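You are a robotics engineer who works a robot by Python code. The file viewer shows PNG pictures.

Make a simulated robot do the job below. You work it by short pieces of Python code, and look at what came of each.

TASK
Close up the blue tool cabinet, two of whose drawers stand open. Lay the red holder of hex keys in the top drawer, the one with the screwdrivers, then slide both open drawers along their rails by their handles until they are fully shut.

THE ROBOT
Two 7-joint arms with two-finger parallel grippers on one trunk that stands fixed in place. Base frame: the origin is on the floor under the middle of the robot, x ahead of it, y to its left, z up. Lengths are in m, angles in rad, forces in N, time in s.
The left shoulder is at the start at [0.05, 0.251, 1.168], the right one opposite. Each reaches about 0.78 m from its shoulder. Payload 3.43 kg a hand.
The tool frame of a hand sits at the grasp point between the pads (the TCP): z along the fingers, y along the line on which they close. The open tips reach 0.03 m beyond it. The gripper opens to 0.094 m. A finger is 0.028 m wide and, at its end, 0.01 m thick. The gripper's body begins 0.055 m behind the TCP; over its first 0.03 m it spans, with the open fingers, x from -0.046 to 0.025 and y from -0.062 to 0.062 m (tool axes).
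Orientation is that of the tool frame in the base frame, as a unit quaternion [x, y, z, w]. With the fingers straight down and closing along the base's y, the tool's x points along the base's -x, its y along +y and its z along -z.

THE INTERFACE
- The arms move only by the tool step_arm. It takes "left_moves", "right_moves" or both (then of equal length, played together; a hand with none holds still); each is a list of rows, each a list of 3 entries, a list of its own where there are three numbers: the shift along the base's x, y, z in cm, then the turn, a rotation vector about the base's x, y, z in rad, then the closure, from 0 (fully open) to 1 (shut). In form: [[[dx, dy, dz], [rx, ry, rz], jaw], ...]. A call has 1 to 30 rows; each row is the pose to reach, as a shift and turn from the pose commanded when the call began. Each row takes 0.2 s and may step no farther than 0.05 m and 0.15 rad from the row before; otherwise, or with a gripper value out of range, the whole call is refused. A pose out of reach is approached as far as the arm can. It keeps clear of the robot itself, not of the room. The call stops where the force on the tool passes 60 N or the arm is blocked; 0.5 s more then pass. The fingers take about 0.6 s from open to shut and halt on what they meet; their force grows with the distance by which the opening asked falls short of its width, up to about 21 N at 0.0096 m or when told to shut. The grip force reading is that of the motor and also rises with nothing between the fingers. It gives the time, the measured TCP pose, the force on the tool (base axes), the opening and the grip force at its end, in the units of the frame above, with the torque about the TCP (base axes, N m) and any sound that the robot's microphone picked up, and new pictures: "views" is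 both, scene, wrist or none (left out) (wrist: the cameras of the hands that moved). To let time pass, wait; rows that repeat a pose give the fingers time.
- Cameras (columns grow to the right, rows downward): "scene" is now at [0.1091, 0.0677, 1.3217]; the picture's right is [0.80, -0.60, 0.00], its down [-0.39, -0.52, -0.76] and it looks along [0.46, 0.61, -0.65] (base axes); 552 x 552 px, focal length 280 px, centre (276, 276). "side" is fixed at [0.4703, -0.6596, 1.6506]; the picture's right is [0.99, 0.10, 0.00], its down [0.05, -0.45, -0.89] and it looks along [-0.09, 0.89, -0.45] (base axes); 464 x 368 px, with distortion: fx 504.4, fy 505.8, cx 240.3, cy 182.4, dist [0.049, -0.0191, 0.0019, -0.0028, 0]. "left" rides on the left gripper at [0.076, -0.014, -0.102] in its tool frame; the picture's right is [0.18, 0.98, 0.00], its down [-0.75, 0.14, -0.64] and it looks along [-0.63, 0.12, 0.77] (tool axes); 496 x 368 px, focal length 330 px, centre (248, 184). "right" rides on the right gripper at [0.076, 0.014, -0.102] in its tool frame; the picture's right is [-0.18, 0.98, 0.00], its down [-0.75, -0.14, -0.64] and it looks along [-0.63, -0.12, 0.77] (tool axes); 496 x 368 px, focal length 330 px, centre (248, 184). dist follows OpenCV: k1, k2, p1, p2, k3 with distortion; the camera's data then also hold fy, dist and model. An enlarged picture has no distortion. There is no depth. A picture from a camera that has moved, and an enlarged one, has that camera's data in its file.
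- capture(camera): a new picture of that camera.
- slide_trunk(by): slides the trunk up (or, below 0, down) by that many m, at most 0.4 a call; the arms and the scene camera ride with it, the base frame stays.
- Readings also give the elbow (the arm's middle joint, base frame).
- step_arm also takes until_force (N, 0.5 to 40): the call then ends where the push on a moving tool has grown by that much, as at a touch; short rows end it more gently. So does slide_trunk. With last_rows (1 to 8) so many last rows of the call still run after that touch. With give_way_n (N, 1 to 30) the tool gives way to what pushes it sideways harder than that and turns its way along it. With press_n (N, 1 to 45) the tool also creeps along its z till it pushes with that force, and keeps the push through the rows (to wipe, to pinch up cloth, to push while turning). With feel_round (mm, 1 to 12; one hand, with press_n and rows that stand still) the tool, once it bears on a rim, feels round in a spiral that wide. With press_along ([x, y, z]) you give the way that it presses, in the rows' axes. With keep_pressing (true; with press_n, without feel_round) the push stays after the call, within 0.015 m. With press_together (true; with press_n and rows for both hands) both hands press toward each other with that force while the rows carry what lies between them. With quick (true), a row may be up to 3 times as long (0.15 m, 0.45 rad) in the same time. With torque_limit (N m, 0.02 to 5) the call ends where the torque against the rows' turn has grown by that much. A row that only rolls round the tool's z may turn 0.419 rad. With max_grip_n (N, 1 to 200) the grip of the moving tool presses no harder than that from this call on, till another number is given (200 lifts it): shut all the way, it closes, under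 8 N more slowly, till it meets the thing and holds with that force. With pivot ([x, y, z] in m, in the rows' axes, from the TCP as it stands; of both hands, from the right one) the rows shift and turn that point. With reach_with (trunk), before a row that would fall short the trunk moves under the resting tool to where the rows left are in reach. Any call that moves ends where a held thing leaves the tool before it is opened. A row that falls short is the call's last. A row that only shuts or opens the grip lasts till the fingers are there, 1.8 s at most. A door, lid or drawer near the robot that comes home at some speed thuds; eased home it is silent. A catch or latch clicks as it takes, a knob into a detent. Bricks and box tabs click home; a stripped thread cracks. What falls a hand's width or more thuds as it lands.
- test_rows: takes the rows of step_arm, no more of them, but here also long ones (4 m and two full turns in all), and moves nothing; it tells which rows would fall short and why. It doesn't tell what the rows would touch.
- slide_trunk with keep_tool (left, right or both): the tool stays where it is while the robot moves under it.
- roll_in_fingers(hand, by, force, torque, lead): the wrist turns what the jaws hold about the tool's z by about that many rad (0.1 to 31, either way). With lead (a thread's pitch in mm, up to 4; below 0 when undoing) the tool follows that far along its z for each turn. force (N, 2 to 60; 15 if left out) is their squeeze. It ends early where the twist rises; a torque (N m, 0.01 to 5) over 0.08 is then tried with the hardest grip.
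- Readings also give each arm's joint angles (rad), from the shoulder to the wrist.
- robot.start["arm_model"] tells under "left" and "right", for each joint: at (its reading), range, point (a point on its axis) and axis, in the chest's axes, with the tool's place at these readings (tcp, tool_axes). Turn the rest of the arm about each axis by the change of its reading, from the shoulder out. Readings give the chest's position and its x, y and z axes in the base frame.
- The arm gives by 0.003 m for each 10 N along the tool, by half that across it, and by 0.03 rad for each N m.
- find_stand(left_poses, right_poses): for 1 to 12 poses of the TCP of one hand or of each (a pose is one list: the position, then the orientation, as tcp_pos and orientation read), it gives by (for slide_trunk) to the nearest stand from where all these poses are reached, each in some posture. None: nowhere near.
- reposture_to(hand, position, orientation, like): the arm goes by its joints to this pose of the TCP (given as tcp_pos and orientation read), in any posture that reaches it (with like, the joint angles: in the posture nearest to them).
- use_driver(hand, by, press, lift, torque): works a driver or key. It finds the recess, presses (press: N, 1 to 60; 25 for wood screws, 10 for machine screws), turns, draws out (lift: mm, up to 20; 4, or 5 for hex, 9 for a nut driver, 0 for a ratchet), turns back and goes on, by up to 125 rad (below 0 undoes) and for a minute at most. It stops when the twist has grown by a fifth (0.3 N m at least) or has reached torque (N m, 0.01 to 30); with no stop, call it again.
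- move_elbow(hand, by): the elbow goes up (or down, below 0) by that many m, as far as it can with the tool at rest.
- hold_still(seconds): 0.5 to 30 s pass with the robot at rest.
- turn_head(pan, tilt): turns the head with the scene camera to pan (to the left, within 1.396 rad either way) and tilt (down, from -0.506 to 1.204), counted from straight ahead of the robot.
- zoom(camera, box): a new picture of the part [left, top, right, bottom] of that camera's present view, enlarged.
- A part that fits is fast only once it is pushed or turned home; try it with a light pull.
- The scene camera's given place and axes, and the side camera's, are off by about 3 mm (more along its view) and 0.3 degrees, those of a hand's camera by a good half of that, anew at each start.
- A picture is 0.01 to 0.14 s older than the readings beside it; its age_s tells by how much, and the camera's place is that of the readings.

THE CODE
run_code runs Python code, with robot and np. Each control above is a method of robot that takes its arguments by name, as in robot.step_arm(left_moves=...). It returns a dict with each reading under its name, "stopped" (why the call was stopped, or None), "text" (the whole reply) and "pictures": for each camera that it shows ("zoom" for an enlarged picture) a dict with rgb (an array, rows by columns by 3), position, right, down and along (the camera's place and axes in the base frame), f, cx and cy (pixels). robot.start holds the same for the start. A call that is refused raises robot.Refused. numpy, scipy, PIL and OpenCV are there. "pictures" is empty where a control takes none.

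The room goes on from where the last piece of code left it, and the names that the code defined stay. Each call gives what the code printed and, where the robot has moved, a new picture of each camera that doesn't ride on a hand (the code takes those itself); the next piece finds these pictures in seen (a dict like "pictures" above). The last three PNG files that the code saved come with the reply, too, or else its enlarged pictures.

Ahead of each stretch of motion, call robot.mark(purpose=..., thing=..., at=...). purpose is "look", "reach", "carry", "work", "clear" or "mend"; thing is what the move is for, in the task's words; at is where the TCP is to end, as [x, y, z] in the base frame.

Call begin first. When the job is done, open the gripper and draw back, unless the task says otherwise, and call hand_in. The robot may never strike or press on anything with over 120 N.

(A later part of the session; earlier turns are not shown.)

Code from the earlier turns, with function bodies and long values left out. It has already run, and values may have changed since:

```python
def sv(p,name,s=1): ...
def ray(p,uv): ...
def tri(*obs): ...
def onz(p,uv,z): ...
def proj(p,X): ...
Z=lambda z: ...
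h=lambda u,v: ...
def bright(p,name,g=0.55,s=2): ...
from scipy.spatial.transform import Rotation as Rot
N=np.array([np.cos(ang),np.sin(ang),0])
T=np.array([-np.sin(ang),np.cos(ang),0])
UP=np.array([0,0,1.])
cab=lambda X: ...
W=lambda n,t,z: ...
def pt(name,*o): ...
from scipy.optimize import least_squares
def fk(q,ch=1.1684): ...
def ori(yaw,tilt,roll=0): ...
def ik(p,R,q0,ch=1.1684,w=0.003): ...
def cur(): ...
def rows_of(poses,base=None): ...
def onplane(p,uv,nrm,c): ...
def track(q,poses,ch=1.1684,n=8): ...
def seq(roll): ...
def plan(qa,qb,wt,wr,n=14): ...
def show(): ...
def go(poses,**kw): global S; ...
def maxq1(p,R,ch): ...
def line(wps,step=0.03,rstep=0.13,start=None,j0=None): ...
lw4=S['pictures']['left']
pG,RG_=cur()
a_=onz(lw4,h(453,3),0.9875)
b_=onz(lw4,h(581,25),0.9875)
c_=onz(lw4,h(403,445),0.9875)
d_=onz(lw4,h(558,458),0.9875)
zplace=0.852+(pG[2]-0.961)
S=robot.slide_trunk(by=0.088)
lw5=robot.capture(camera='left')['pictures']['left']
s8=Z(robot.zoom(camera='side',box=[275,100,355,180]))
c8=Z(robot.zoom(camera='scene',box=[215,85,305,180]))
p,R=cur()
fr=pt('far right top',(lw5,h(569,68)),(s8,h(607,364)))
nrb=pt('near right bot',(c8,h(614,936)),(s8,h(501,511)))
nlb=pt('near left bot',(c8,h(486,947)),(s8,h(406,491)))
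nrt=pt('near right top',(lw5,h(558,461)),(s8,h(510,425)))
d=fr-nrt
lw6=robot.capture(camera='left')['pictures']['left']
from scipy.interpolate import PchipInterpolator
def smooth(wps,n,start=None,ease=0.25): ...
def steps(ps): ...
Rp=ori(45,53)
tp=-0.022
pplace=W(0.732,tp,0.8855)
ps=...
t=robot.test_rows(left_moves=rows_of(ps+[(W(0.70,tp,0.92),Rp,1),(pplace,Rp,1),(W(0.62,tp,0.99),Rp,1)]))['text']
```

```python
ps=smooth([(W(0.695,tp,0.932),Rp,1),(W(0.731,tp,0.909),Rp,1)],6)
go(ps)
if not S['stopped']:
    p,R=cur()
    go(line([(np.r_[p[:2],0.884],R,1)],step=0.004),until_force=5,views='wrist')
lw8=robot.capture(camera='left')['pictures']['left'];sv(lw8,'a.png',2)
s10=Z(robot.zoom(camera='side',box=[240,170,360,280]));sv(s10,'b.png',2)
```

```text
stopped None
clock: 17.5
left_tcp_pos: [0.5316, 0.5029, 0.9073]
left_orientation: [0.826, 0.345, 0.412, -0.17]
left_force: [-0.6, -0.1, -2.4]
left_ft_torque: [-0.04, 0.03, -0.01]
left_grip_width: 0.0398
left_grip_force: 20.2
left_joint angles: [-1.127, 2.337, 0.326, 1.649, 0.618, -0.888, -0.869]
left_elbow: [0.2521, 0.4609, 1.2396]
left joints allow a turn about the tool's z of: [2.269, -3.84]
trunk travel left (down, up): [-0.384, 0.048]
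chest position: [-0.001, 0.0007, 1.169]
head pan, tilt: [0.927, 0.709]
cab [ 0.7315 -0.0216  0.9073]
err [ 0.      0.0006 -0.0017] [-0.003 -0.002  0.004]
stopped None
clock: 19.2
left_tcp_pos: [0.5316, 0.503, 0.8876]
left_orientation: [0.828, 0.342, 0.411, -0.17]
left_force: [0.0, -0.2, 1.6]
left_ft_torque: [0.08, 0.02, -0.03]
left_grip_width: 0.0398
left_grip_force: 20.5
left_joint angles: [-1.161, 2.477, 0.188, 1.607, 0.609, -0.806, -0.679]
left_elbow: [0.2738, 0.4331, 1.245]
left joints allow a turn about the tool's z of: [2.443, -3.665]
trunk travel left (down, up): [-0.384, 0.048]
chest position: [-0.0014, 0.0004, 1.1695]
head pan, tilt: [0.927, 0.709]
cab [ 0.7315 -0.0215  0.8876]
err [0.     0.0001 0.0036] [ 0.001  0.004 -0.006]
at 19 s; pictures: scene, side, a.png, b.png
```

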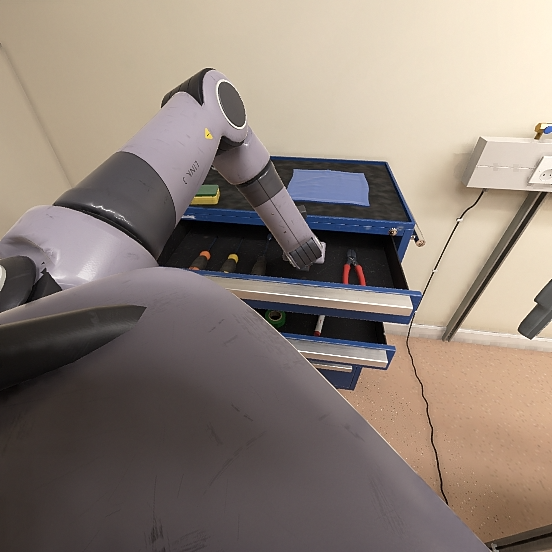

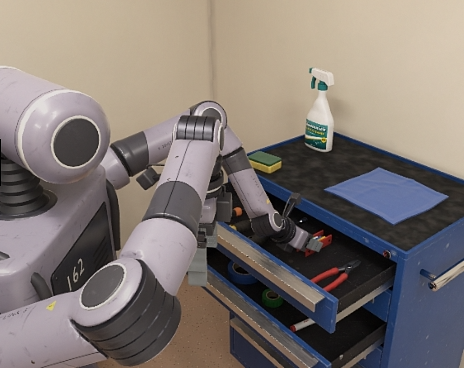

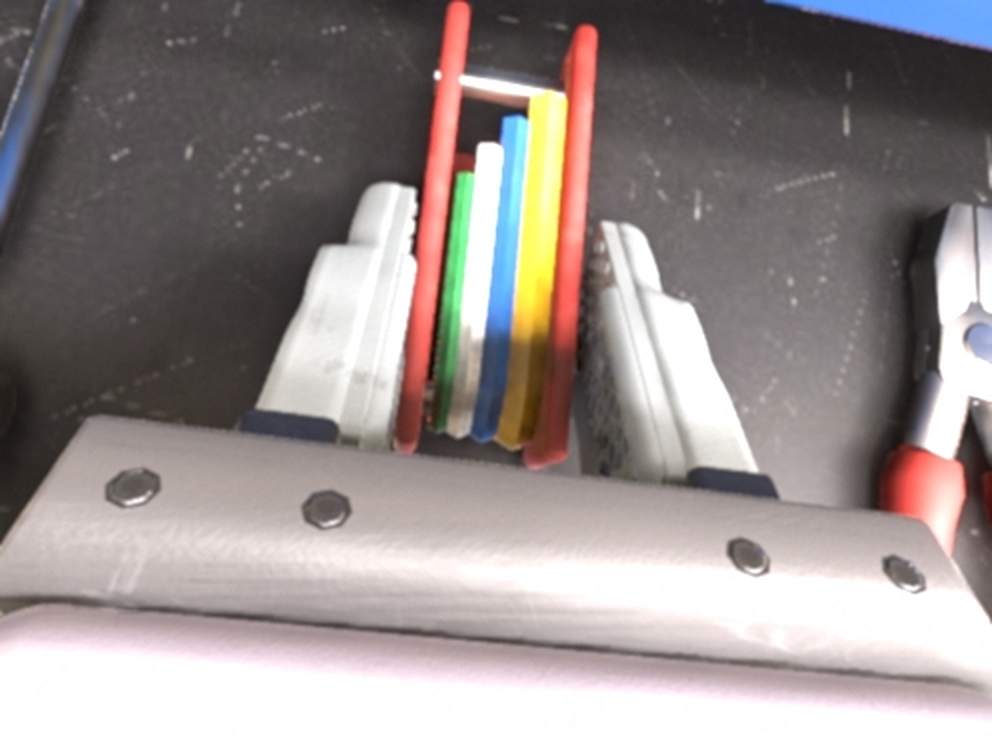

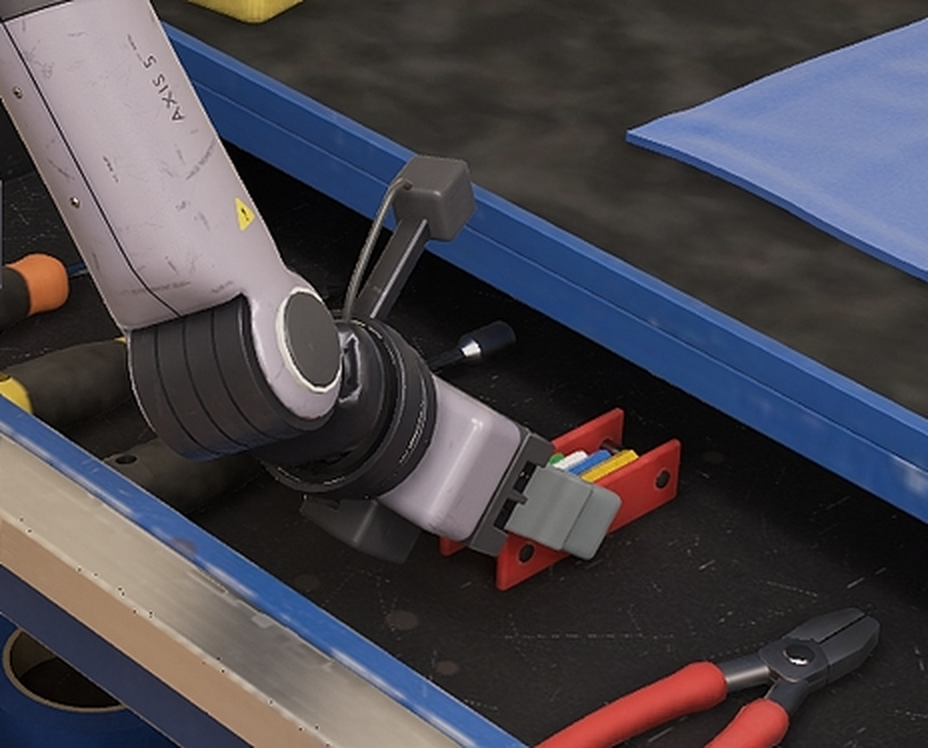

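```python
def boxpts(x,y,z,n=4): return np.array(np.meshgrid(np.linspace(*x,n),np.linspace(*y,n),np.linspace(*z,n))).reshape(3,-1).T
def handpts(w):
    return np.vstack([boxpts((-.015,.015),(w/2,w/2+.015),(-.055,.03)),boxpts((-.015,.015),(-w/2-.015,-w/2),(-.055,.03)),boxpts((-.025,.025),(-.062,.062),(-.10,-.055)),boxpts((-.048,.04),(-.04,.04),(-.23,-.06),5),boxpts((.06,.11),(-.04,.01),(-.135,-.085))])
BOX={'d1front':((0.525,0.574),(-0.265,0.36),(0.839,0.929)),'d1':((0.574,0.8),(-0.265,0.36),(0.839,0.853)),'tools':((0.574,0.8),(0.07,0.36),(0.839,0.91)),'d3':((0.525,0.8),(-0.265,0.36),(0.65,0.741)),'cab':((0.776,1.25),(-0.29,0.385),(0.93,0.972))}
def clear(P,Rm,w=0.065,B=BOX):
    X=(handpts(w)@Rm.T+P)@np.array([N,T,UP]).T;o={}
    for k,b in B.items():
        b=np.array(b);o[k]=round(float(np.linalg.norm(np.maximum(0,np.maximum(b[:,0]-X,X-b[:,1])),axis=1).min()),3)
    k=min(o,key=o.get);return k,o[k]
Rh=ori(45.1,90,-90)
pret=W(0.60,tp,1.02)
qret=track(np.array(S['left_joint angles']),[(pret,Rp)])[0][0];print(qret.round(2))
for pe,Re in [(W(0.465,0.08,0.914),Rh),(W(0.46,0.06,0.95),ori(45.1,80,-90))]:
  for seed in ([-0.5,0.85,-0.7,2.34,-1.3,-1.6,0.3],):
    qe,e=ik(pe,Re,np.array(seed));print('end',qe.round(2),e)
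    d=(pe-pret)/np.linalg.norm(pe-pret)
    for q in np.linspace(qret,qe,11):
        P,Q,pts=fk(q);r=P-pret;print('  ',cab(P).round(3),'off',np.linalg.norm(r-d*(r@d)).round(3),cab(Q[:,2]).round(2),clear(P,Q),'el',pts[3].round(2),'wr',pts[5].round(2))
    print(robot.find_stand(left_poses=[list(pe)+list(Re.as_quat())])['text'])
for t_ in (0.05,0.08,0.12,0.16):
    print(t_,[robot.find_stand(left_poses=[list(W(n_,t_,z_))+list(Rh.as_quat())])['text'] for z_ in (0.914,0.727) for n_ in (0.47,0.74)])
```

```text
[-0.58  2.53  0.12  2.25  0.85 -1.09 -0.73]
end [-0.51  0.88 -0.6   2.33 -1.26 -1.72  0.19] 9.85505203576301e-06
   [ 0.6   -0.022  1.02 ] off 0.0 [ 0.8 -0.  -0.6] ('d1front', 0.073) el [0.2  0.42 1.36] wr [0.33 0.3  1.13]
   [0.621 0.006 1.011] off 0.036 [ 0.84 -0.02 -0.55] ('tools', 0.07) el [0.18 0.46 1.34] wr [0.32 0.33 1.12]
   [0.632 0.033 0.998] off 0.065 [ 0.87 -0.03 -0.49] ('d1front', 0.049) el [0.16 0.49 1.3 ] wr [0.3  0.36 1.09]
   [0.635 0.056 0.981] off 0.087 [ 0.9  -0.05 -0.44] ('d1front', 0.025) el [0.14 0.52 1.27] wr [0.28 0.38 1.06]
   [0.629 0.075 0.962] off 0.099 [ 0.92 -0.06 -0.38] ('d1front', 0.0) el [0.11 0.54 1.23] wr [0.26 0.38 1.04]
   [0.615 0.088 0.944] off 0.103 [ 0.94 -0.08 -0.33] ('d1front', 0.0) el [0.08 0.55 1.19] wr [0.24 0.38 1.01]
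   [0.594 0.095 0.928] off 0.097 [ 0.96 -0.09 -0.26] ('d1front', 0.0) el [0.06 0.55 1.14] wr [0.21 0.37 0.98]
   [0.567 0.096 0.915] off 0.083 [ 0.98 -0.09 -0.2 ] ('d1front', 0.0) el [0.03 0.54 1.1 ] wr [0.19 0.35 0.95]
   [0.536 0.093 0.908] off 0.062 [ 0.99 -0.08 -0.13] ('d1front', 0.0) el [0.01 0.53 1.06] wr [0.17 0.32 0.93]
   [0.501 0.087 0.908] off 0.033 [ 1.   -0.05 -0.07] ('d1front', 0.0) el [-0.01  0.5   1.02] wr [0.15 0.29 0.92]
   [0.465 0.08  0.914] off 0.0 [ 1. -0.  0.] ('d1front', 0.03) el [-0.03  0.47  0.99] wr [0.14 0.25 0.91]
by: 0.0
end [-0.4   0.84 -0.6   2.49 -1.08 -1.77 -0.03] 0.010033689698373672
   [ 0.6   -0.022  1.02 ] off 0.0 [ 0.8 -0.  -0.6] ('d1front', 0.073) el [0.2  0.42 1.36] wr [0.33 0.3  1.13]
   [0.615 0.008 1.011] off 0.034 [ 0.83 -0.01 -0.56] ('tools', 0.07) el [0.18 0.46 1.34] wr [0.32 0.33 1.12]
   [0.621 0.034 0.998] off 0.061 [ 0.85 -0.03 -0.52] ('tools', 0.051) el [0.16 0.49 1.31] wr [0.3  0.35 1.1 ]
   [0.619 0.054 0.982] off 0.08 [ 0.88 -0.05 -0.48] ('d1front', 0.03) el [0.13 0.52 1.27] wr [0.27 0.36 1.07]
   [0.61  0.068 0.965] off 0.09 [ 0.9  -0.06 -0.44] ('d1front', 0.007) el [0.11 0.54 1.23] wr [0.25 0.37 1.05]
   [0.593 0.076 0.949] off 0.092 [ 0.92 -0.08 -0.39] ('d1front', 0.0) el [0.08 0.55 1.18] wr [0.23 0.36 1.02]
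   [0.572 0.078 0.937] off 0.086 [ 0.94 -0.09 -0.34] ('d1front', 0.0) el [0.06 0.55 1.14] wr [0.21 0.35 1.  ]
   [0.547 0.075 0.93 ] off 0.073 [ 0.95 -0.09 -0.29] ('d1front', 0.0) el [0.03 0.54 1.09] wr [0.19 0.32 0.98]
   [0.52  0.069 0.929] off 0.054 [ 0.97 -0.08 -0.23] ('d1front', 0.0) el [0.02 0.52 1.05] wr [0.18 0.3  0.97]
   [0.491 0.062 0.933] off 0.031 [ 0.98 -0.04 -0.18] ('d1front', 0.009) el [-0.    0.5   1.01] wr [0.16 0.27 0.97]
   [0.462 0.057 0.943] off 0.008 [ 0.99  0.01 -0.14] ('d1front', 0.038) el [-0.01  0.47  0.97] wr [0.15 0.23 0.97]
by: None
0.05 ['by: 0.0', 'by: 0.0', 'by: 0.0', 'by: -0.2']
0.08 ['by: 0.0', 'by: 0.0', 'by: 0.0', 'by: -0.2']
0.12 ['by: 0.0', 'by: 0.0', 'by: 0.0', 'by: -0.2']
0.16 ['by: 0.0', 'by: 0.0', 'by: 0.0', 'by: -0.2']
at 19 s; pictures: scene, side
```

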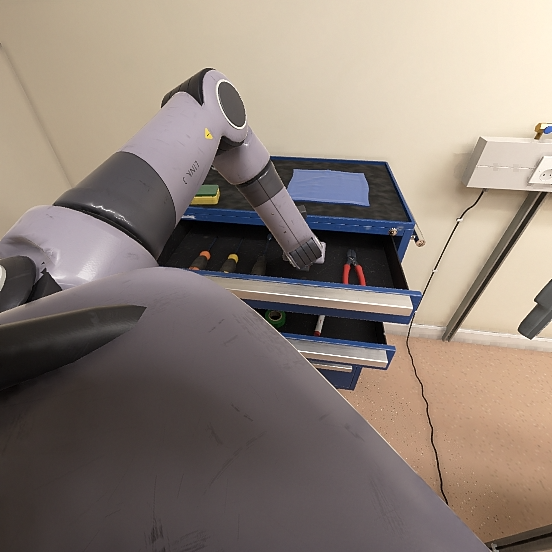

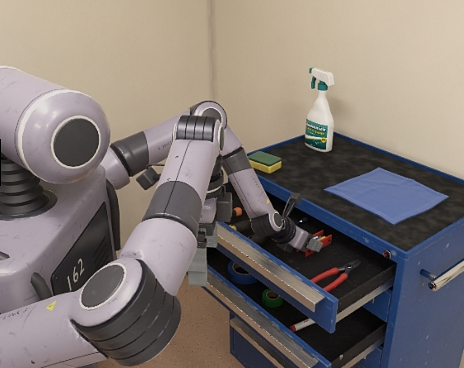

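```python
pret=W(0.625,tp,1.01)
qA,e=ik(pret,Rp,np.array([-0.8,2.3,0.25,2.15,0.7,-1.15,-0.85]));print(qA.round(2),e)
for pe,Re in [(W(0.54,-0.02,1.03),ori(35,65,-55)),(W(0.52,-0.04,1.02),ori(30,70,-60)),(W(0.50,-0.06,1.01),ori(28,75,-70)),(W(0.55,0.0,1.02),ori(40,75,-60))]:
  for seed in ([-0.3,1.15,-0.8,2.4,-0.6,-1.8,-0.6],):
    qe,e=ik(pe,Re,np.array(seed));print('end',qe.round(2),e,robot.find_stand(left_poses=[list(pe)+list(Re.as_quat())])['text'])
    d=(pe-pret)/np.linalg.norm(pe-pret)
    for q in np.linspace(qA,qe,7):
        P,Q,pts=fk(q);r=P-pret;print('  ',cab(P).round(3),'off',np.linalg.norm(r-d*(r@d)).round(3),cab(Q[:,2]).round(2),clear(P,Q),'el',pts[3].round(2),'wr',pts[5].round(2))
# can rows alone do it?
for mid in [(W(0.52,-0.04,1.02),ori(30,70,-60)),(W(0.55,0.1,1.02),ori(35,75,-60)),(W(0.55,0.2,1.02),ori(25,75,-60)),(W(0.55,0.25,1.02),ori(25,75,-60))]:
    t_=cab(mid[0])[1]
    ps=[(pret,Rp,0.3),mid+(0.3,),(W(0.47,t_,0.97),ori(30,88,-85),.3),(W(0.47,t_,0.914),Rh,.3),(W(0.52,t_,0.914),Rh,.3),(W(0.74,t_,0.914),Rh,.3)]
    print(t_,robot.test_rows(left_moves=rows_of(ps))['text'][:150])
```

```text
[-0.67  2.31  0.25  2.16  0.78 -1.19 -0.91] 1.250175395614715e-05
end [ 0.32  1.01 -0.48  2.49 -0.04 -1.84 -0.9 ] 0.010284818167466656 by: -0.2
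   [ 0.625 -0.022  1.01 ] off 0.0 [ 0.8 -0.  -0.6] ('d1front', 0.079) el [0.19 0.47 1.32] wr [0.35 0.32 1.12]
   [0.641 0.031 1.026] off 0.057 [ 0.84  0.05 -0.54] ('tools', 0.083) el [0.14 0.51 1.29] wr [0.32 0.36 1.13]
   [0.639 0.065 1.025] off 0.089 [ 0.86  0.08 -0.5 ] ('d1front', 0.078) el [0.1  0.54 1.25] wr [0.3  0.37 1.12]
   [0.626 0.073 1.016] off 0.095 [ 0.87  0.08 -0.49] ('tools', 0.063) el [0.07 0.55 1.19] wr [0.28 0.37 1.11]
   [0.606 0.056 1.008] off 0.078 [ 0.88  0.04 -0.48] ('d1front', 0.047) el [0.07 0.55 1.12] wr [0.28 0.35 1.1 ]
   [0.579 0.02  1.01 ] off 0.043 [ 0.89 -0.04 -0.46] ('d1front', 0.031) el [0.09 0.53 1.06] wr [0.27 0.31 1.1 ]
   [ 0.547 -0.026  1.028] off 0.006 [ 0.89 -0.14 -0.43] ('d1front', 0.043) el [0.12 0.5  1.02] wr [0.27 0.27 1.11]
end [ 0.29  0.94 -0.61  2.49 -0.27 -1.77 -0.82] 0.014820991091552042 by: -0.2
   [ 0.625 -0.022  1.01 ] off 0.0 [ 0.8 -0.  -0.6] ('d1front', 0.079) el [0.19 0.47 1.32] wr [0.35 0.32 1.12]
   [0.643 0.034 1.02 ] off 0.054 [ 0.85  0.04 -0.53] ('tools', 0.077) el [0.14 0.51 1.29] wr [0.32 0.36 1.12]
   [0.64  0.067 1.012] off 0.086 [ 0.87  0.06 -0.49] ('d1front', 0.064) el [0.1  0.54 1.24] wr [0.3  0.38 1.11]
   [0.624 0.071 0.997] off 0.093 [ 0.88  0.04 -0.47] ('d1front', 0.043) el [0.07 0.55 1.18] wr [0.28 0.37 1.09]
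   [0.599 0.047 0.986] off 0.076 [ 0.9  -0.02 -0.44] ('d1front', 0.024) el [0.07 0.54 1.11] wr [0.27 0.34 1.07]
   [0.567 0.003 0.991] off 0.042 [ 0.91 -0.11 -0.4 ] ('d1front', 0.01) el [0.08 0.52 1.05] wr [0.26 0.3  1.07]
   [ 0.528 -0.049  1.015] off 0.011 [ 0.92 -0.21 -0.33] ('d1front', 0.03) el [0.12 0.48 1.  ] wr [0.26 0.24 1.08]
end [ 0.22  0.84 -0.69  2.49 -0.52 -1.72 -0.67] 0.00832760054874171 by: -0.3
   [ 0.625 -0.022  1.01 ] off 0.0 [ 0.8 -0.  -0.6] ('d1front', 0.079) el [0.19 0.47 1.32] wr [0.35 0.32 1.12]
   [0.644 0.036 1.013] off 0.051 [ 0.85  0.03 -0.53] ('tools', 0.069) el [0.14 0.51 1.28] wr [0.32 0.36 1.11]
   [0.639 0.068 0.998] off 0.083 [ 0.88  0.04 -0.48] ('d1front', 0.048) el [0.1  0.54 1.23] wr [0.29 0.38 1.09]
   [0.619 0.068 0.978] off 0.093 [ 0.9   0.   -0.45] ('d1front', 0.022) el [0.07 0.55 1.16] wr [0.27 0.37 1.06]
   [0.588 0.038 0.967] off 0.081 [ 0.91 -0.07 -0.4 ] ('d1front', 0.001) el [0.06 0.54 1.09] wr [0.26 0.33 1.04]
   [ 0.55  -0.012  0.975] off 0.048 [ 0.93 -0.17 -0.34] ('d1front', 0.0) el [0.08 0.51 1.02] wr [0.25 0.28 1.04]
   [ 0.504 -0.065  1.006] off 0.007 [ 0.93 -0.27 -0.25] ('d1front', 0.022) el [0.11 0.46 0.97] wr [0.24 0.22 1.05]
end [ 0.14  1.06 -0.51  2.49 -0.35 -1.78 -0.69] 0.002200538751793339 by: 0.0
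   [ 0.625 -0.022  1.01 ] off 0.0 [ 0.8 -0.  -0.6] ('d1front', 0.079) el [0.19 0.47 1.32] wr [0.35 0.32 1.12]
   [0.642 0.028 1.021] off 0.054 [ 0.85  0.03 -0.52] ('tools', 0.078) el [0.15 0.51 1.29] wr [0.32 0.36 1.12]
   [0.642 0.061 1.019] off 0.085 [ 0.89  0.05 -0.46] ('d1front', 0.067) el [0.11 0.53 1.25] wr [0.3  0.37 1.11]
   [0.63  0.072 1.01 ] off 0.091 [ 0.91  0.04 -0.41] ('d1front', 0.051) el [0.08 0.55 1.19] wr [0.28 0.37 1.09]
   [0.61  0.061 1.003] off 0.076 [ 0.93  0.02 -0.36] ('d1front', 0.038) el [0.06 0.55 1.13] wr [0.26 0.35 1.07]
   [0.583 0.034 1.005] off 0.044 [ 0.95 -0.03 -0.31] ('d1front', 0.033) el [0.07 0.53 1.07] wr [0.26 0.31 1.06]
   [ 5.510e-01 -1.000e-03  1.019e+00] off 0.001 [ 0.96 -0.08 -0.26] ('d1front', 0.035) el [0.09 0.51 1.02] wr [0.25 0.27 1.07]
-0.04 left hand would fall short: row 2, 3, 4, 5, 6 (row 2: joint 4 at its end (1 is at the shoulder); short by 0.016 m and 0.14 rad; another posture of the
0.1 left hand would fall short: row 2, 3, 4 (row 2: joint 4 at its end (1 is at the shoulder); short by 0.058 m and 0.419 rad; another posture of the arm 
0.2 left hand would fall short: row 2, 3, 4 (row 2: joint 4 at its end (1 is at the shoulder); short by 0.109 m and 0.471 rad; another posture of the arm 
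0.25 left hand would fall short: row 4 (row 4: joint 3, 6 at its end (1 is at the shoulder); short by 0.015 m and 0.07 rad; another posture of the arm reac
at 19 s; pictures: scene, side
```

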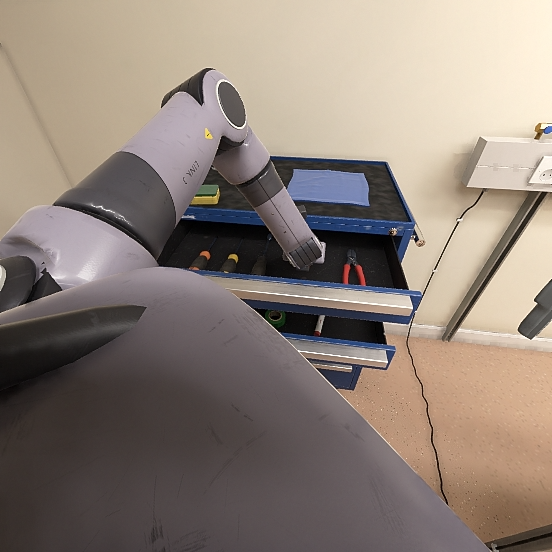

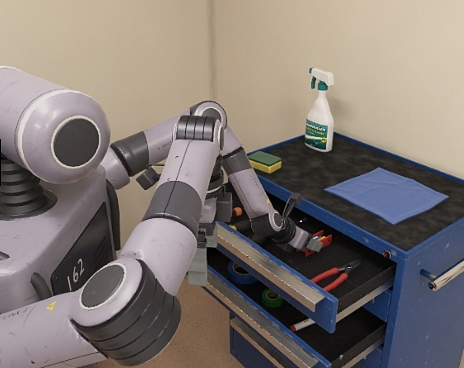

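```python
BB=np.array([N,T,UP])
HP=handpts(0.062)
BA=[np.array(BOX[k]) for k in ('d1front','tools','cab')]
def dist(P,Rm):
    X=(HP@Rm.T+P)@BB.T;o=[]
    for b in BA:
        g=np.maximum(b[:,0]-X,X-b[:,1]);d=np.linalg.norm(np.maximum(0,g),axis=1)+np.minimum(0,g.max(1))
        o.append(d.min())
    return np.array(o)
def plan2(Q0,wt=6):
    qa,qb=Q0[0],Q0[-1]
    cache={}
    def ev(q):
        k=q.tobytes()
        if k not in cache:
            P,Rm,pts=fk(q)
            cache[k]=(P,np.r_[40*np.maximum(0,0.03-dist(P,Rm)),8*max(0,q[3]-2.42),8*max(0,-1.88-q[5])])
        return cache[k]
    def f(x):
        Q=np.vstack([qa,x.reshape(-1,7),qb]);E=[ev(q) for q in Q];P=np.array([e[0] for e in E])
        return np.r_[np.diff(Q,axis=0).ravel(),wt*np.diff(P,axis=0).ravel(),np.diff(Q,2,axis=0).ravel(),np.concatenate([e[1] for e in E])]
    s=least_squares(f,Q0[1:-1].ravel(),max_nfev=25)
    return np.vstack([qa,s.x.reshape(-1,7),qb])
pret=W(0.655,tp,0.975)
qA,e=ik(pret,Rp,np.array([-0.87,2.29,0.28,1.97,0.68,-1.09,-0.9]))
th=-0.05;Rh=ori(35,90,-90)
qm,_=ik(W(0.53,-0.08,1.02),ori(32,75,-60),np.array([0.1,1.06,-0.5,2.4,-0.35,-1.78,-0.69]))
qe,e=ik(W(0.465,th,0.914),Rh,np.array([-0.3,0.85,-0.7,2.3,-1.1,-1.7,0.1]));print(qe.round(2),e)
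Qh=plan2(np.vstack([np.linspace(qA,qm,10),np.linspace(qm,qe,6)[1:]]))
for q in Qh:
    P,Q,pts=fk(q);print(q.round(2),cab(P).round(3),cab(Q[:,2]).round(2),dist(P,Q).min().round(3),'el',pts[3].round(2),'wr',pts[5].round(2))
ph=[(fk(q)[0],Rot.from_matrix(fk(q)[1]),0.35) for q in Qh]
print(robot.test_rows(left_moves=rows_of(ph+[(W(0.52,th,0.914),Rh,.3),(W(0.74,th,0.914),Rh,.3)]))['text'])
```

```text
[-0.09  0.65 -0.83  2.18 -1.22 -1.59 -0.03] 2.280246451918833e-05
[-0.82  2.29  0.27  2.03  0.69 -1.13 -0.9 ] [ 0.655 -0.022  0.975] [ 0.8 -0.  -0.6] 0.044 el [0.21 0.47 1.29] wr [0.37 0.34 1.09]
[-0.74  2.17  0.22  2.13  0.52 -1.1  -0.83] [ 0.644 -0.019  0.982] [ 0.81 -0.12 -0.58] 0.044 el [0.18 0.49 1.28] wr [0.34 0.35 1.09]
[-0.66  2.05  0.16  2.21  0.35 -1.07 -0.76] [ 0.632 -0.018  0.988] [ 0.81 -0.24 -0.53] 0.043 el [0.15 0.51 1.27] wr [0.32 0.36 1.09]
[-0.58  1.92  0.1   2.28  0.18 -1.06 -0.69] [ 0.619 -0.019  0.995] [ 0.81 -0.34 -0.48] 0.041 el [0.12 0.53 1.24] wr [0.3  0.36 1.09]
[-0.5   1.79  0.02  2.33  0.01 -1.05 -0.62] [ 0.605 -0.02   1.001] [ 0.81 -0.42 -0.4 ] 0.039 el [0.1  0.54 1.22] wr [0.28 0.36 1.08]
[-0.42  1.65 -0.07  2.37 -0.15 -1.06 -0.55] [ 0.592 -0.024  1.006] [ 0.82 -0.48 -0.32] 0.037 el [0.08 0.55 1.18] wr [0.26 0.36 1.07]
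[-0.34  1.52 -0.15  2.4  -0.31 -1.08 -0.48] [ 0.579 -0.03   1.012] [ 0.83 -0.52 -0.22] 0.033 el [0.06 0.55 1.14] wr [0.25 0.35 1.05]
[-0.27  1.38 -0.25  2.42 -0.47 -1.1  -0.41] [ 0.565 -0.036  1.016] [ 0.84 -0.53 -0.13] 0.03 el [0.05 0.54 1.1 ] wr [0.24 0.33 1.04]
[-0.22  1.24 -0.35  2.42 -0.63 -1.14 -0.34] [ 0.55  -0.042  1.012] [ 0.85 -0.52 -0.06] 0.03 el [0.05 0.53 1.06] wr [0.23 0.32 1.02]
[-0.17  1.11 -0.45  2.42 -0.78 -1.2  -0.28] [ 0.533 -0.049  1.007] [ 0.87 -0.5   0.01] 0.03 el [0.04 0.51 1.03] wr [0.23 0.29 1.01]
[-0.14  0.99 -0.54  2.42 -0.92 -1.26 -0.22] [ 0.513 -0.055  1.005] [ 0.89 -0.46  0.06] 0.03 el [0.04 0.49 1.  ] wr [0.22 0.27 0.99]
[-0.11  0.88 -0.64  2.42 -1.04 -1.34 -0.16] [ 0.49  -0.061  1.001] [ 0.91 -0.42  0.08] 0.029 el [0.04 0.47 0.97] wr [0.21 0.24 0.99]
[-0.13  0.77 -0.74  2.4  -1.11 -1.42 -0.11] [ 0.463 -0.062  0.969] [ 0.93 -0.37  0.  ] 0.029 el [0.04 0.45 0.95] wr [0.2  0.21 0.97]
[-0.11  0.71 -0.79  2.3  -1.17 -1.51 -0.07] [ 0.463 -0.056  0.941] [ 0.96 -0.28 -0.01] 0.03 el [0.04 0.43 0.93] wr [0.2  0.2  0.94]
[-0.09  0.65 -0.83  2.18 -1.22 -1.59 -0.03] [ 0.465 -0.05   0.914] [ 0.98 -0.18 -0.  ] 0.028 el [0.04 0.42 0.92] wr [0.21 0.19 0.91]
left hand would fall short: row 11, 12, 13, 14, 15, 16, 17 (row 11: joint 1, 2, 6 at its end (1 is at the shoulder); short by 0.012 m and 0.07 rad; another posture of the arm reaches the last pose; with reach_with the robot looks for a place from which the rows are in reach)
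at 19 s; pictures: scene, side
```

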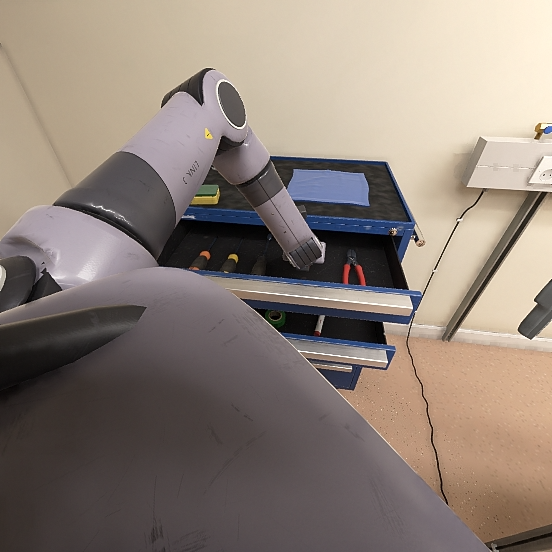

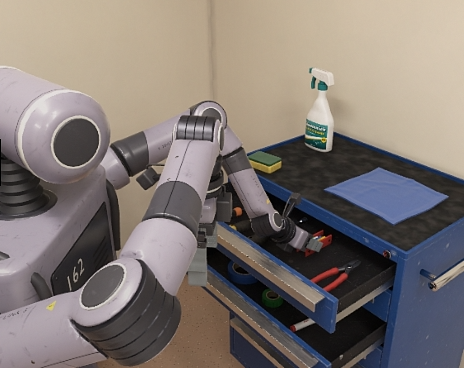

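```python
p,R=cur()
pret=W(0.635,-0.03,1.03)
ps=[(p,R,0.36)]+smooth([(W(0.695,tp,0.935),Rp,0.36),(pret,ori(38,58,-12),0.36)],8)
print(steps(ps),[clear(a[0],a[1].as_matrix()) for a in ps])
t=robot.test_rows(left_moves=rows_of(ps))['text'];print(t)
if t.startswith('every'):
    robot.mark(purpose='clear',thing='red holder of hex keys',at=[float(v) for v in pret])
    go(ps,views='wrist');lw9=S['pictures']['left'];sv(lw9,'a.png',2)
    s11=Z(robot.zoom(camera='side',box=[240,170,360,280]));sv(s11,'b.png',2)
    qA=np.array(S['left_joint angles'])
    for pe,Re in [(W(0.52,-0.09,1.03),ori(20,88,-75)),(W(0.51,-0.10,1.035),ori(22,92,-80)),(W(0.53,-0.07,1.035),ori(22,92,-75))]:
        qe,e=ik(pe,Re,Qh[10]);print('end',qe.round(2),e,robot.find_stand(left_poses=[list(pe)+list(Re.as_quat())])['text'])
        for q in np.linspace(qA,qe,9):
            P,Q,pts=fk(q);print('  ',cab(P).round(3),dist(P,Q).min().round(3),'el',pts[3].round(2),'wr',pts[5].round(2))
```

```text
(np.float64(0.027265808660683948), 0.05775871842605372) [('d1', 0.004), ('d1', 0.014), ('d1front', 0.026), ('d1front', 0.034), ('d1front', 0.039), ('d1front', 0.049), ('d1front', 0.065), ('d1front', 0.08), ('d1front', 0.086)]
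every row is in reach
stopped None
clock: 21.8
left_tcp_pos: [0.4683, 0.4259, 1.0283]
left_orientation: [0.791, 0.372, 0.473, -0.11]
left_force: [0.3, 0.6, -0.4]
left_ft_torque: [0.02, -0.04, 0.02]
left_grip_width: 0.0598
left_grip_force: 0.0
left_joint angles: [-0.63, 2.264, 0.218, 2.19, 0.621, -1.169, -0.742]
left_elbow: [0.1804, 0.4767, 1.3132]
left joints allow a turn about the tool's z of: [2.443, -4.189]
trunk travel left (down, up): [-0.384, 0.048]
chest position: [0.0004, 0.0003, 1.1689]
head pan, tilt: [0.927, 0.709]
cab [ 0.6322 -0.0311  1.0283]
err [-0.0012 -0.0027 -0.0017] [ 0.    -0.002  0.006]
end [ 0.12  0.86 -0.59  2.43 -0.67 -1.38 -0.56] 5.4904569497691276e-05 by: 0.0
   [ 0.633 -0.03   1.027] 0.082 el [0.18 0.48 1.31] wr [0.34 0.33 1.13]
   [0.646 0.003 1.027] 0.076 el [0.14 0.51 1.29] wr [0.32 0.36 1.12]
   [0.648 0.026 1.019] 0.062 el [0.11 0.53 1.25] wr [0.3  0.37 1.1 ]
   [0.642 0.035 1.007] 0.045 el [0.08 0.54 1.21] wr [0.29 0.38 1.08]
   [0.628 0.03  0.995] 0.029 el [0.07 0.55 1.16] wr [0.27 0.37 1.06]
   [0.608 0.011 0.988] 0.016 el [0.06 0.54 1.11] wr [0.26 0.35 1.04]
   [ 0.583 -0.019  0.99 ] 0.01 el [0.06 0.53 1.06] wr [0.26 0.32 1.03]
   [ 0.554 -0.054  1.004] 0.023 el [0.07 0.5  1.01] wr [0.26 0.28 1.03]
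   [ 0.52 -0.09  1.03] 0.052 el [0.09 0.47 0.97] wr [0.25 0.24 1.04]
end [ 0.13  0.75 -0.63  2.4  -0.82 -1.38 -0.52] 4.816799786374778e-05 by: 0.0
   [ 0.633 -0.03   1.027] 0.082 el [0.18 0.48 1.31] wr [0.34 0.33 1.13]
   [0.648 0.005 1.027] 0.074 el [0.14 0.51 1.28] wr [0.32 0.36 1.12]
   [0.652 0.029 1.018] 0.059 el [0.11 0.53 1.24] wr [0.3  0.38 1.1 ]
   [0.645 0.038 1.003] 0.039 el [0.08 0.55 1.19] wr [0.28 0.38 1.07]
   [0.629 0.031 0.99 ] 0.021 el [0.06 0.55 1.14] wr [0.27 0.37 1.05]
   [0.608 0.008 0.982] 0.006 el [0.06 0.54 1.09] wr [0.26 0.34 1.03]
   [ 0.58  -0.025  0.986] 0.005 el [0.06 0.52 1.03] wr [0.26 0.31 1.02]
   [ 0.547 -0.063  1.003] 0.024 el [0.07 0.49 0.98] wr [0.26 0.27 1.02]
   [ 0.51  -0.1    1.035] 0.059 el [0.09 0.45 0.95] wr [0.25 0.22 1.03]
end [ 0.05  0.92 -0.55  2.43 -0.76 -1.35 -0.47] 4.014077363347449e-05 by: 0.0
   [ 0.633 -0.03   1.027] 0.082 el [0.18 0.48 1.31] wr [0.34 0.33 1.13]
   [0.646 0.    1.028] 0.076 el [0.15 0.51 1.29] wr [0.32 0.36 1.12]
   [0.648 0.021 1.022] 0.063 el [0.11 0.53 1.25] wr [0.3  0.37 1.1 ]
   [0.643 0.031 1.012] 0.048 el [0.09 0.54 1.21] wr [0.29 0.38 1.08]
   [0.63  0.027 1.003] 0.033 el [0.07 0.55 1.17] wr [0.27 0.37 1.06]
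   [0.612 0.012 0.997] 0.021 el [0.06 0.54 1.12] wr [0.26 0.35 1.04]
   [ 0.589 -0.011  1.   ] 0.015 el [0.06 0.53 1.07] wr [0.26 0.33 1.03]
   [ 0.561 -0.04   1.012] 0.027 el [0.06 0.51 1.02] wr [0.25 0.29 1.03]
   [ 0.53  -0.07   1.035] 0.058 el [0.08 0.48 0.98] wr [0.25 0.25 1.03]
at 22 s; pictures: scene, side, a.png, b.png
```

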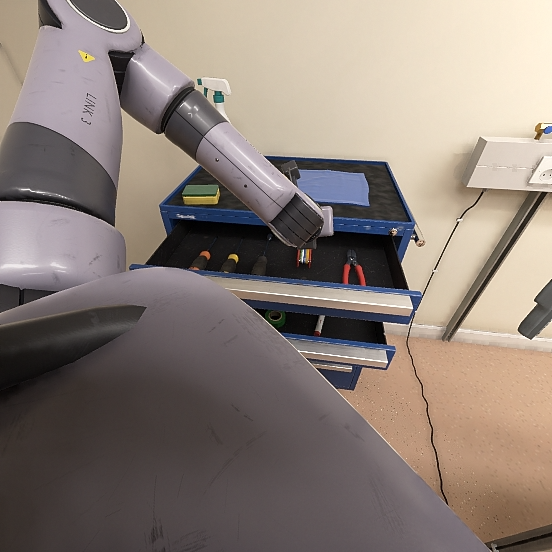

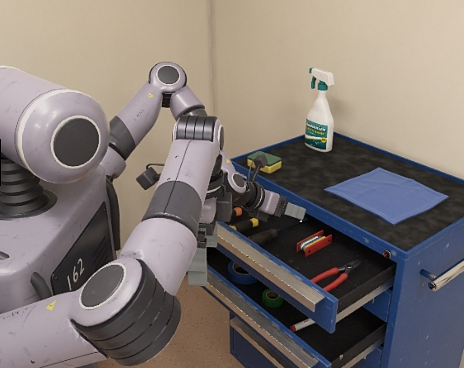

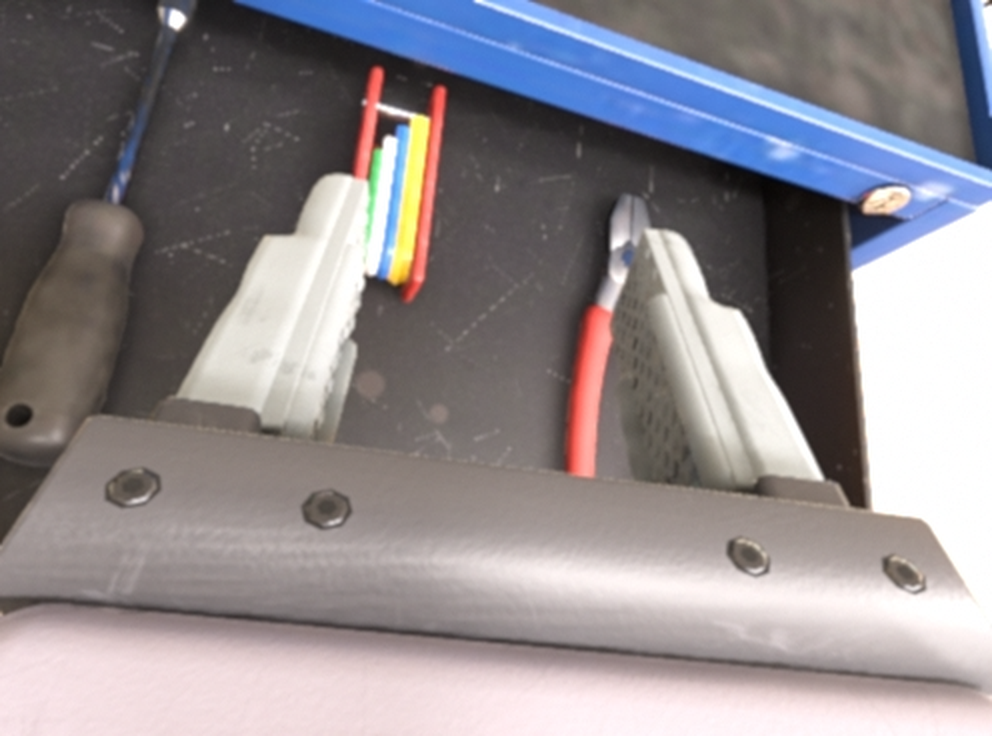

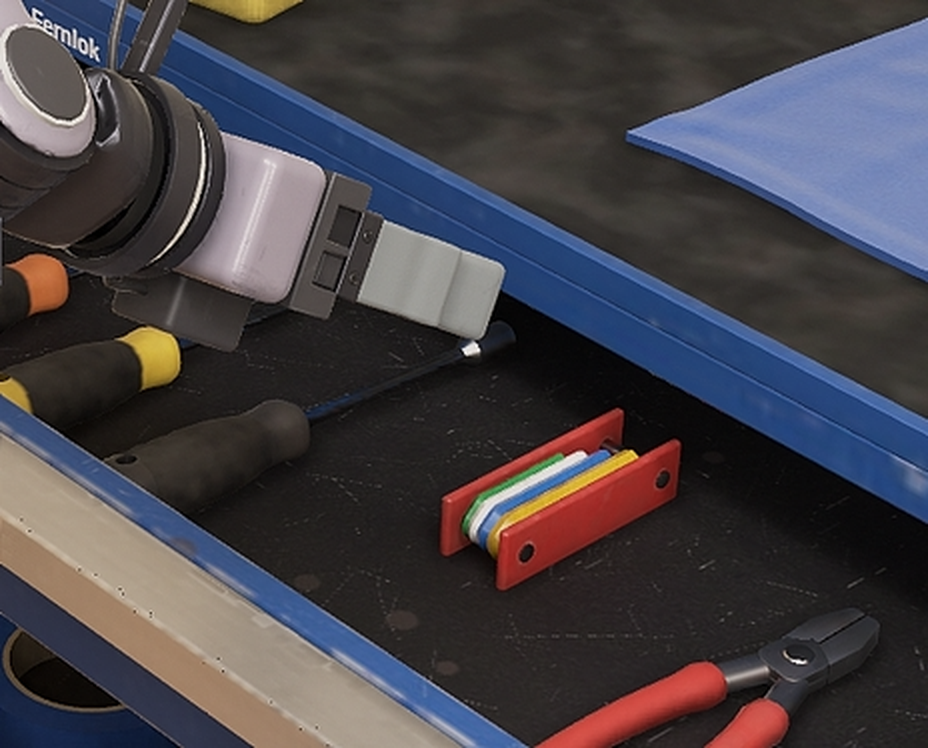

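```python
for pe,Re in [(W(0.54,-0.06,1.05),ori(14,96,-65)),(W(0.53,-0.07,1.06),ori(12,98,-70)),(W(0.55,-0.06,1.05),ori(15,92,-60)),(W(0.56,-0.05,1.05),ori(18,90,-55)),(W(0.545,-0.065,1.06),ori(15,95,-60))]:
    print(cab(pe),robot.find_stand(left_poses=[list(pe)+list(Re.as_quat())])['text'])
    for seed in (Qh[8],Qh[8]+[0.1,0.15,-0.15,0,0,-0.15,0],Qh[8]+[-0.1,-0.2,0.2,0,0,0.15,0]):
        qe,e=ik(pe,Re,seed)
        F=[fk(q) for q in np.linspace(qA,qe,17)]
        print('  ',qe.round(2),round(e,4),'clear',min(dist(a[0],a[1]).min() for a in F).round(3),'minz',min(a[0][2] for a in F).round(3),'el',F[-1][2][3].round(2))
```

```text
[ 0.54 -0.06  1.05] by: 0.0
   [-0.1   1.12 -0.41  2.44 -0.77 -1.17 -0.44] 0.0 clear 0.034 minz 1.015 el [0.05 0.52 1.03]
   [ 0.    1.2  -0.54  2.44 -0.76 -1.23 -0.37] 0.0 clear 0.036 minz 1.019 el [0.07 0.52 1.05]
   [-0.19  0.99 -0.27  2.44 -0.76 -1.07 -0.55] 0.0 clear 0.031 minz 1.01 el [0.04 0.5  1.  ]
[ 0.53 -0.07  1.06] by: 0.0
   [-0.08  1.08 -0.41  2.45 -0.8  -1.14 -0.39] 0.0 clear 0.036 minz 1.016 el [0.06 0.51 1.02]
   [ 0.02  1.16 -0.54  2.45 -0.79 -1.21 -0.31] 0.0 clear 0.038 minz 1.021 el [0.07 0.52 1.04]
   [-0.17  0.95 -0.28  2.45 -0.79 -1.03 -0.5 ] 0.0 clear 0.032 minz 1.01 el [0.04 0.49 0.99]
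[ 0.55 -0.06  1.05] by: 0.0
   [-0.04  1.15 -0.41  2.44 -0.62 -1.19 -0.56] 0.0 clear 0.041 minz 1.019 el [0.06 0.52 1.04]
   [ 0.05  1.22 -0.53  2.44 -0.62 -1.24 -0.49] 0.0 clear 0.043 minz 1.022 el [0.07 0.53 1.06]
   [-0.13  1.04 -0.28  2.44 -0.62 -1.12 -0.67] 0.0001 clear 0.039 minz 1.014 el [0.05 0.51 1.01]
[ 0.56 -0.05  1.05] by: 0.0
   [-0.03  1.19 -0.4   2.44 -0.55 -1.25 -0.65] 0.0001 clear 0.047 minz 1.023 el [0.07 0.52 1.05]
   [ 0.07  1.25 -0.52  2.44 -0.55 -1.29 -0.58] 0.0 clear 0.048 minz 1.026 el [0.07 0.53 1.07]
   [-0.11  1.09 -0.28  2.44 -0.55 -1.19 -0.75] 0.0001 clear 0.045 minz 1.019 el [0.05 0.51 1.02]
[ 0.545 -0.065  1.06 ] by: 0.0
   [-0.02  1.11 -0.43  2.45 -0.68 -1.2  -0.59] 0.0 clear 0.044 minz 1.022 el [0.07 0.51 1.03]
   [ 0.08  1.19 -0.55  2.45 -0.68 -1.25 -0.52] 0.0 clear 0.046 minz 1.025 el [0.08 0.52 1.05]
   [-0.1   1.   -0.3   2.45 -0.68 -1.12 -0.69] 0.0001 clear 0.041 minz 1.017 el [0.05 0.5  1.  ]
at 22 s; pictures: scene, side
```

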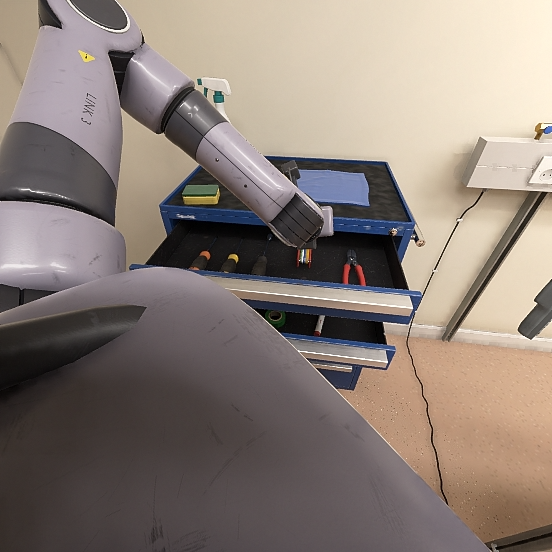

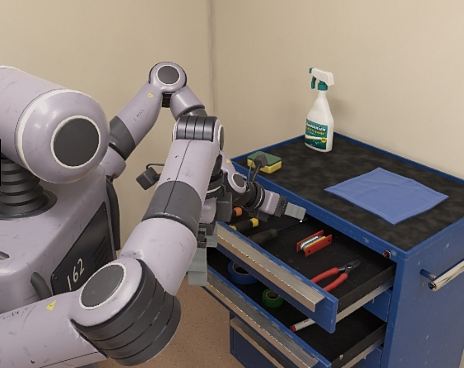

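```python
pe,Re=W(0.55,-0.06,1.05),ori(15,92,-60)
qe,e=ik(pe,Re,np.array([-0.13,1.04,-0.28,2.44,-0.62,-1.12,-0.67]))
robot.mark(purpose='reach',thing='handle of the top drawer',at=[float(v) for v in W(0.515,0.0,0.914)])
try:
    S=robot.reposture_to(hand='left',position=[float(v) for v in pe],orientation=[float(v) for v in Re.as_quat()],like=[float(v) for v in qe]);show()
    for th,yh in [(-0.05,35),(0.0,35),(0.0,45.1),(0.048,35),(0.048,45.1),(0.1,45.1)]:
        Rh=ori(yh,90,-90)
        ps=[(W(0.485,-0.07,1.005),ori(18,94,-80),.36),(W(0.462,-0.05,0.96),ori(25,90,-90),.36),(W(0.47,th,0.914),Rh,.36),(W(0.515,th,0.914),Rh,.36),(W(0.74,th,0.914),Rh,.36),(W(0.66,th,0.914),Rh,.36),(W(0.47,th,0.84),Rh,.36),(W(0.47,th,0.727),Rh,.36),(W(0.74,th,0.727),Rh,.36)]
        print(th,yh,robot.test_rows(left_moves=rows_of(ps))['text'][:170])
except robot.Refused as e: print('refused',e)
```

```text
stopped None
clock: 24.3
left_tcp_pos: [0.432, 0.3463, 1.0498]
left_orientation: [0.551, 0.424, 0.664, 0.276]
left_force: [0.3, -0.6, 0.3]
left_ft_torque: [0.02, 0.01, 0.02]
left_grip_width: 0.0598
left_grip_force: 0.1
left_joint angles: [0.391, 1.333, -0.913, 2.443, -0.606, -1.332, -0.365]
left_elbow: [0.094, 0.5346, 1.0964]
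trunk travel left (down, up): [-0.384, 0.048]
chest position: [0.0015, -0.0002, 1.1674]
head pan, tilt: [0.927, 0.709]
cab [ 0.5502 -0.0616  1.0498]
-0.05 35 every row is in reach
0.0 35 every row is in reach
0.0 45.1 every row is in reach
0.048 35 every row is in reach
0.048 45.1 every row is in reach
0.1 45.1 every row is in reach
at 24 s; pictures: scene, side
```

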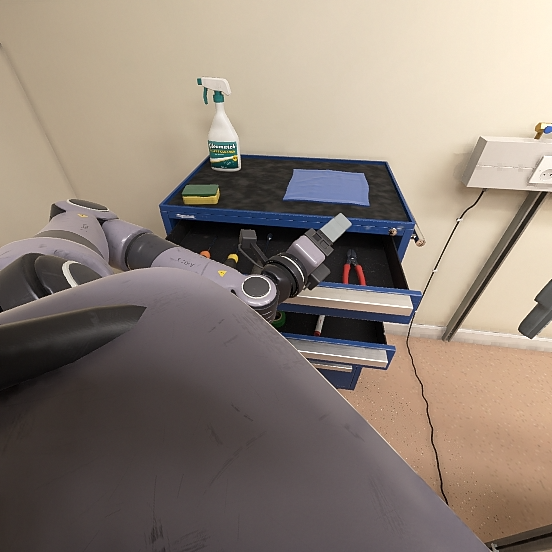

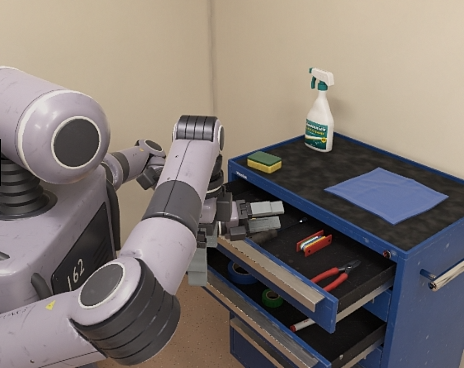

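```python
th=0.04;Rh=ori(45.1,90,-90)
ps=smooth([(W(0.485,-0.06,1.005),ori(18,93,-80),.36),(W(0.463,-0.03,0.955),ori(28,90,-90),.36),(W(0.468,0.015,0.92),ori(40,90,-90),.36),(W(0.478,th,0.914),Rh,.36)],13)
print(steps(ps),[clear(a[0],a[1].as_matrix())[1] for a in ps])
t=robot.test_rows(left_moves=rows_of(ps+[(W(0.515,th,0.914),Rh,.36),(W(0.74,th,0.914),Rh,.36)]))['text'];print(t)
if t.startswith('every'):
    robot.mark(purpose='reach',thing='handle of the top drawer',at=[float(v) for v in W(0.515,th,0.914)])
    go(ps,views='wrist');lw10=S['pictures']['left'];sv(lw10,'a.png',2)
```

```text
(np.float64(0.023172560378643268), 0.09732694489493562) [0.055, 0.057, 0.054, 0.043, 0.033, 0.021, 0.023, 0.029, 0.029, 0.027, 0.025, 0.02, 0.017]
every row is in reach
stopped None
clock: 27.3
left_tcp_pos: [0.3085, 0.368, 0.915]
left_orientation: [0.27, 0.652, 0.654, 0.271]
left_force: [-0.3, 0.8, 0.0]
left_ft_torque: [0.02, 0.03, -0.01]
left_grip_width: 0.0598
left_grip_force: 0.0
left_joint angles: [-0.225, 0.878, -0.796, 2.274, -1.168, -1.805, 0.129]
left_elbow: [0.0177, 0.47, 0.9688]
left joints allow a turn about the tool's z of: [3.142, -2.967]
trunk travel left (down, up): [-0.384, 0.048]
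chest position: [0.0015, -0.0003, 1.1672]
head pan, tilt: [0.927, 0.709]
cab [0.4784 0.0412 0.915 ]
err [-0.0006  0.0012  0.001 ] [ 0.002 -0.002 -0.002]
at 27 s; pictures: scene, side, a.png
```

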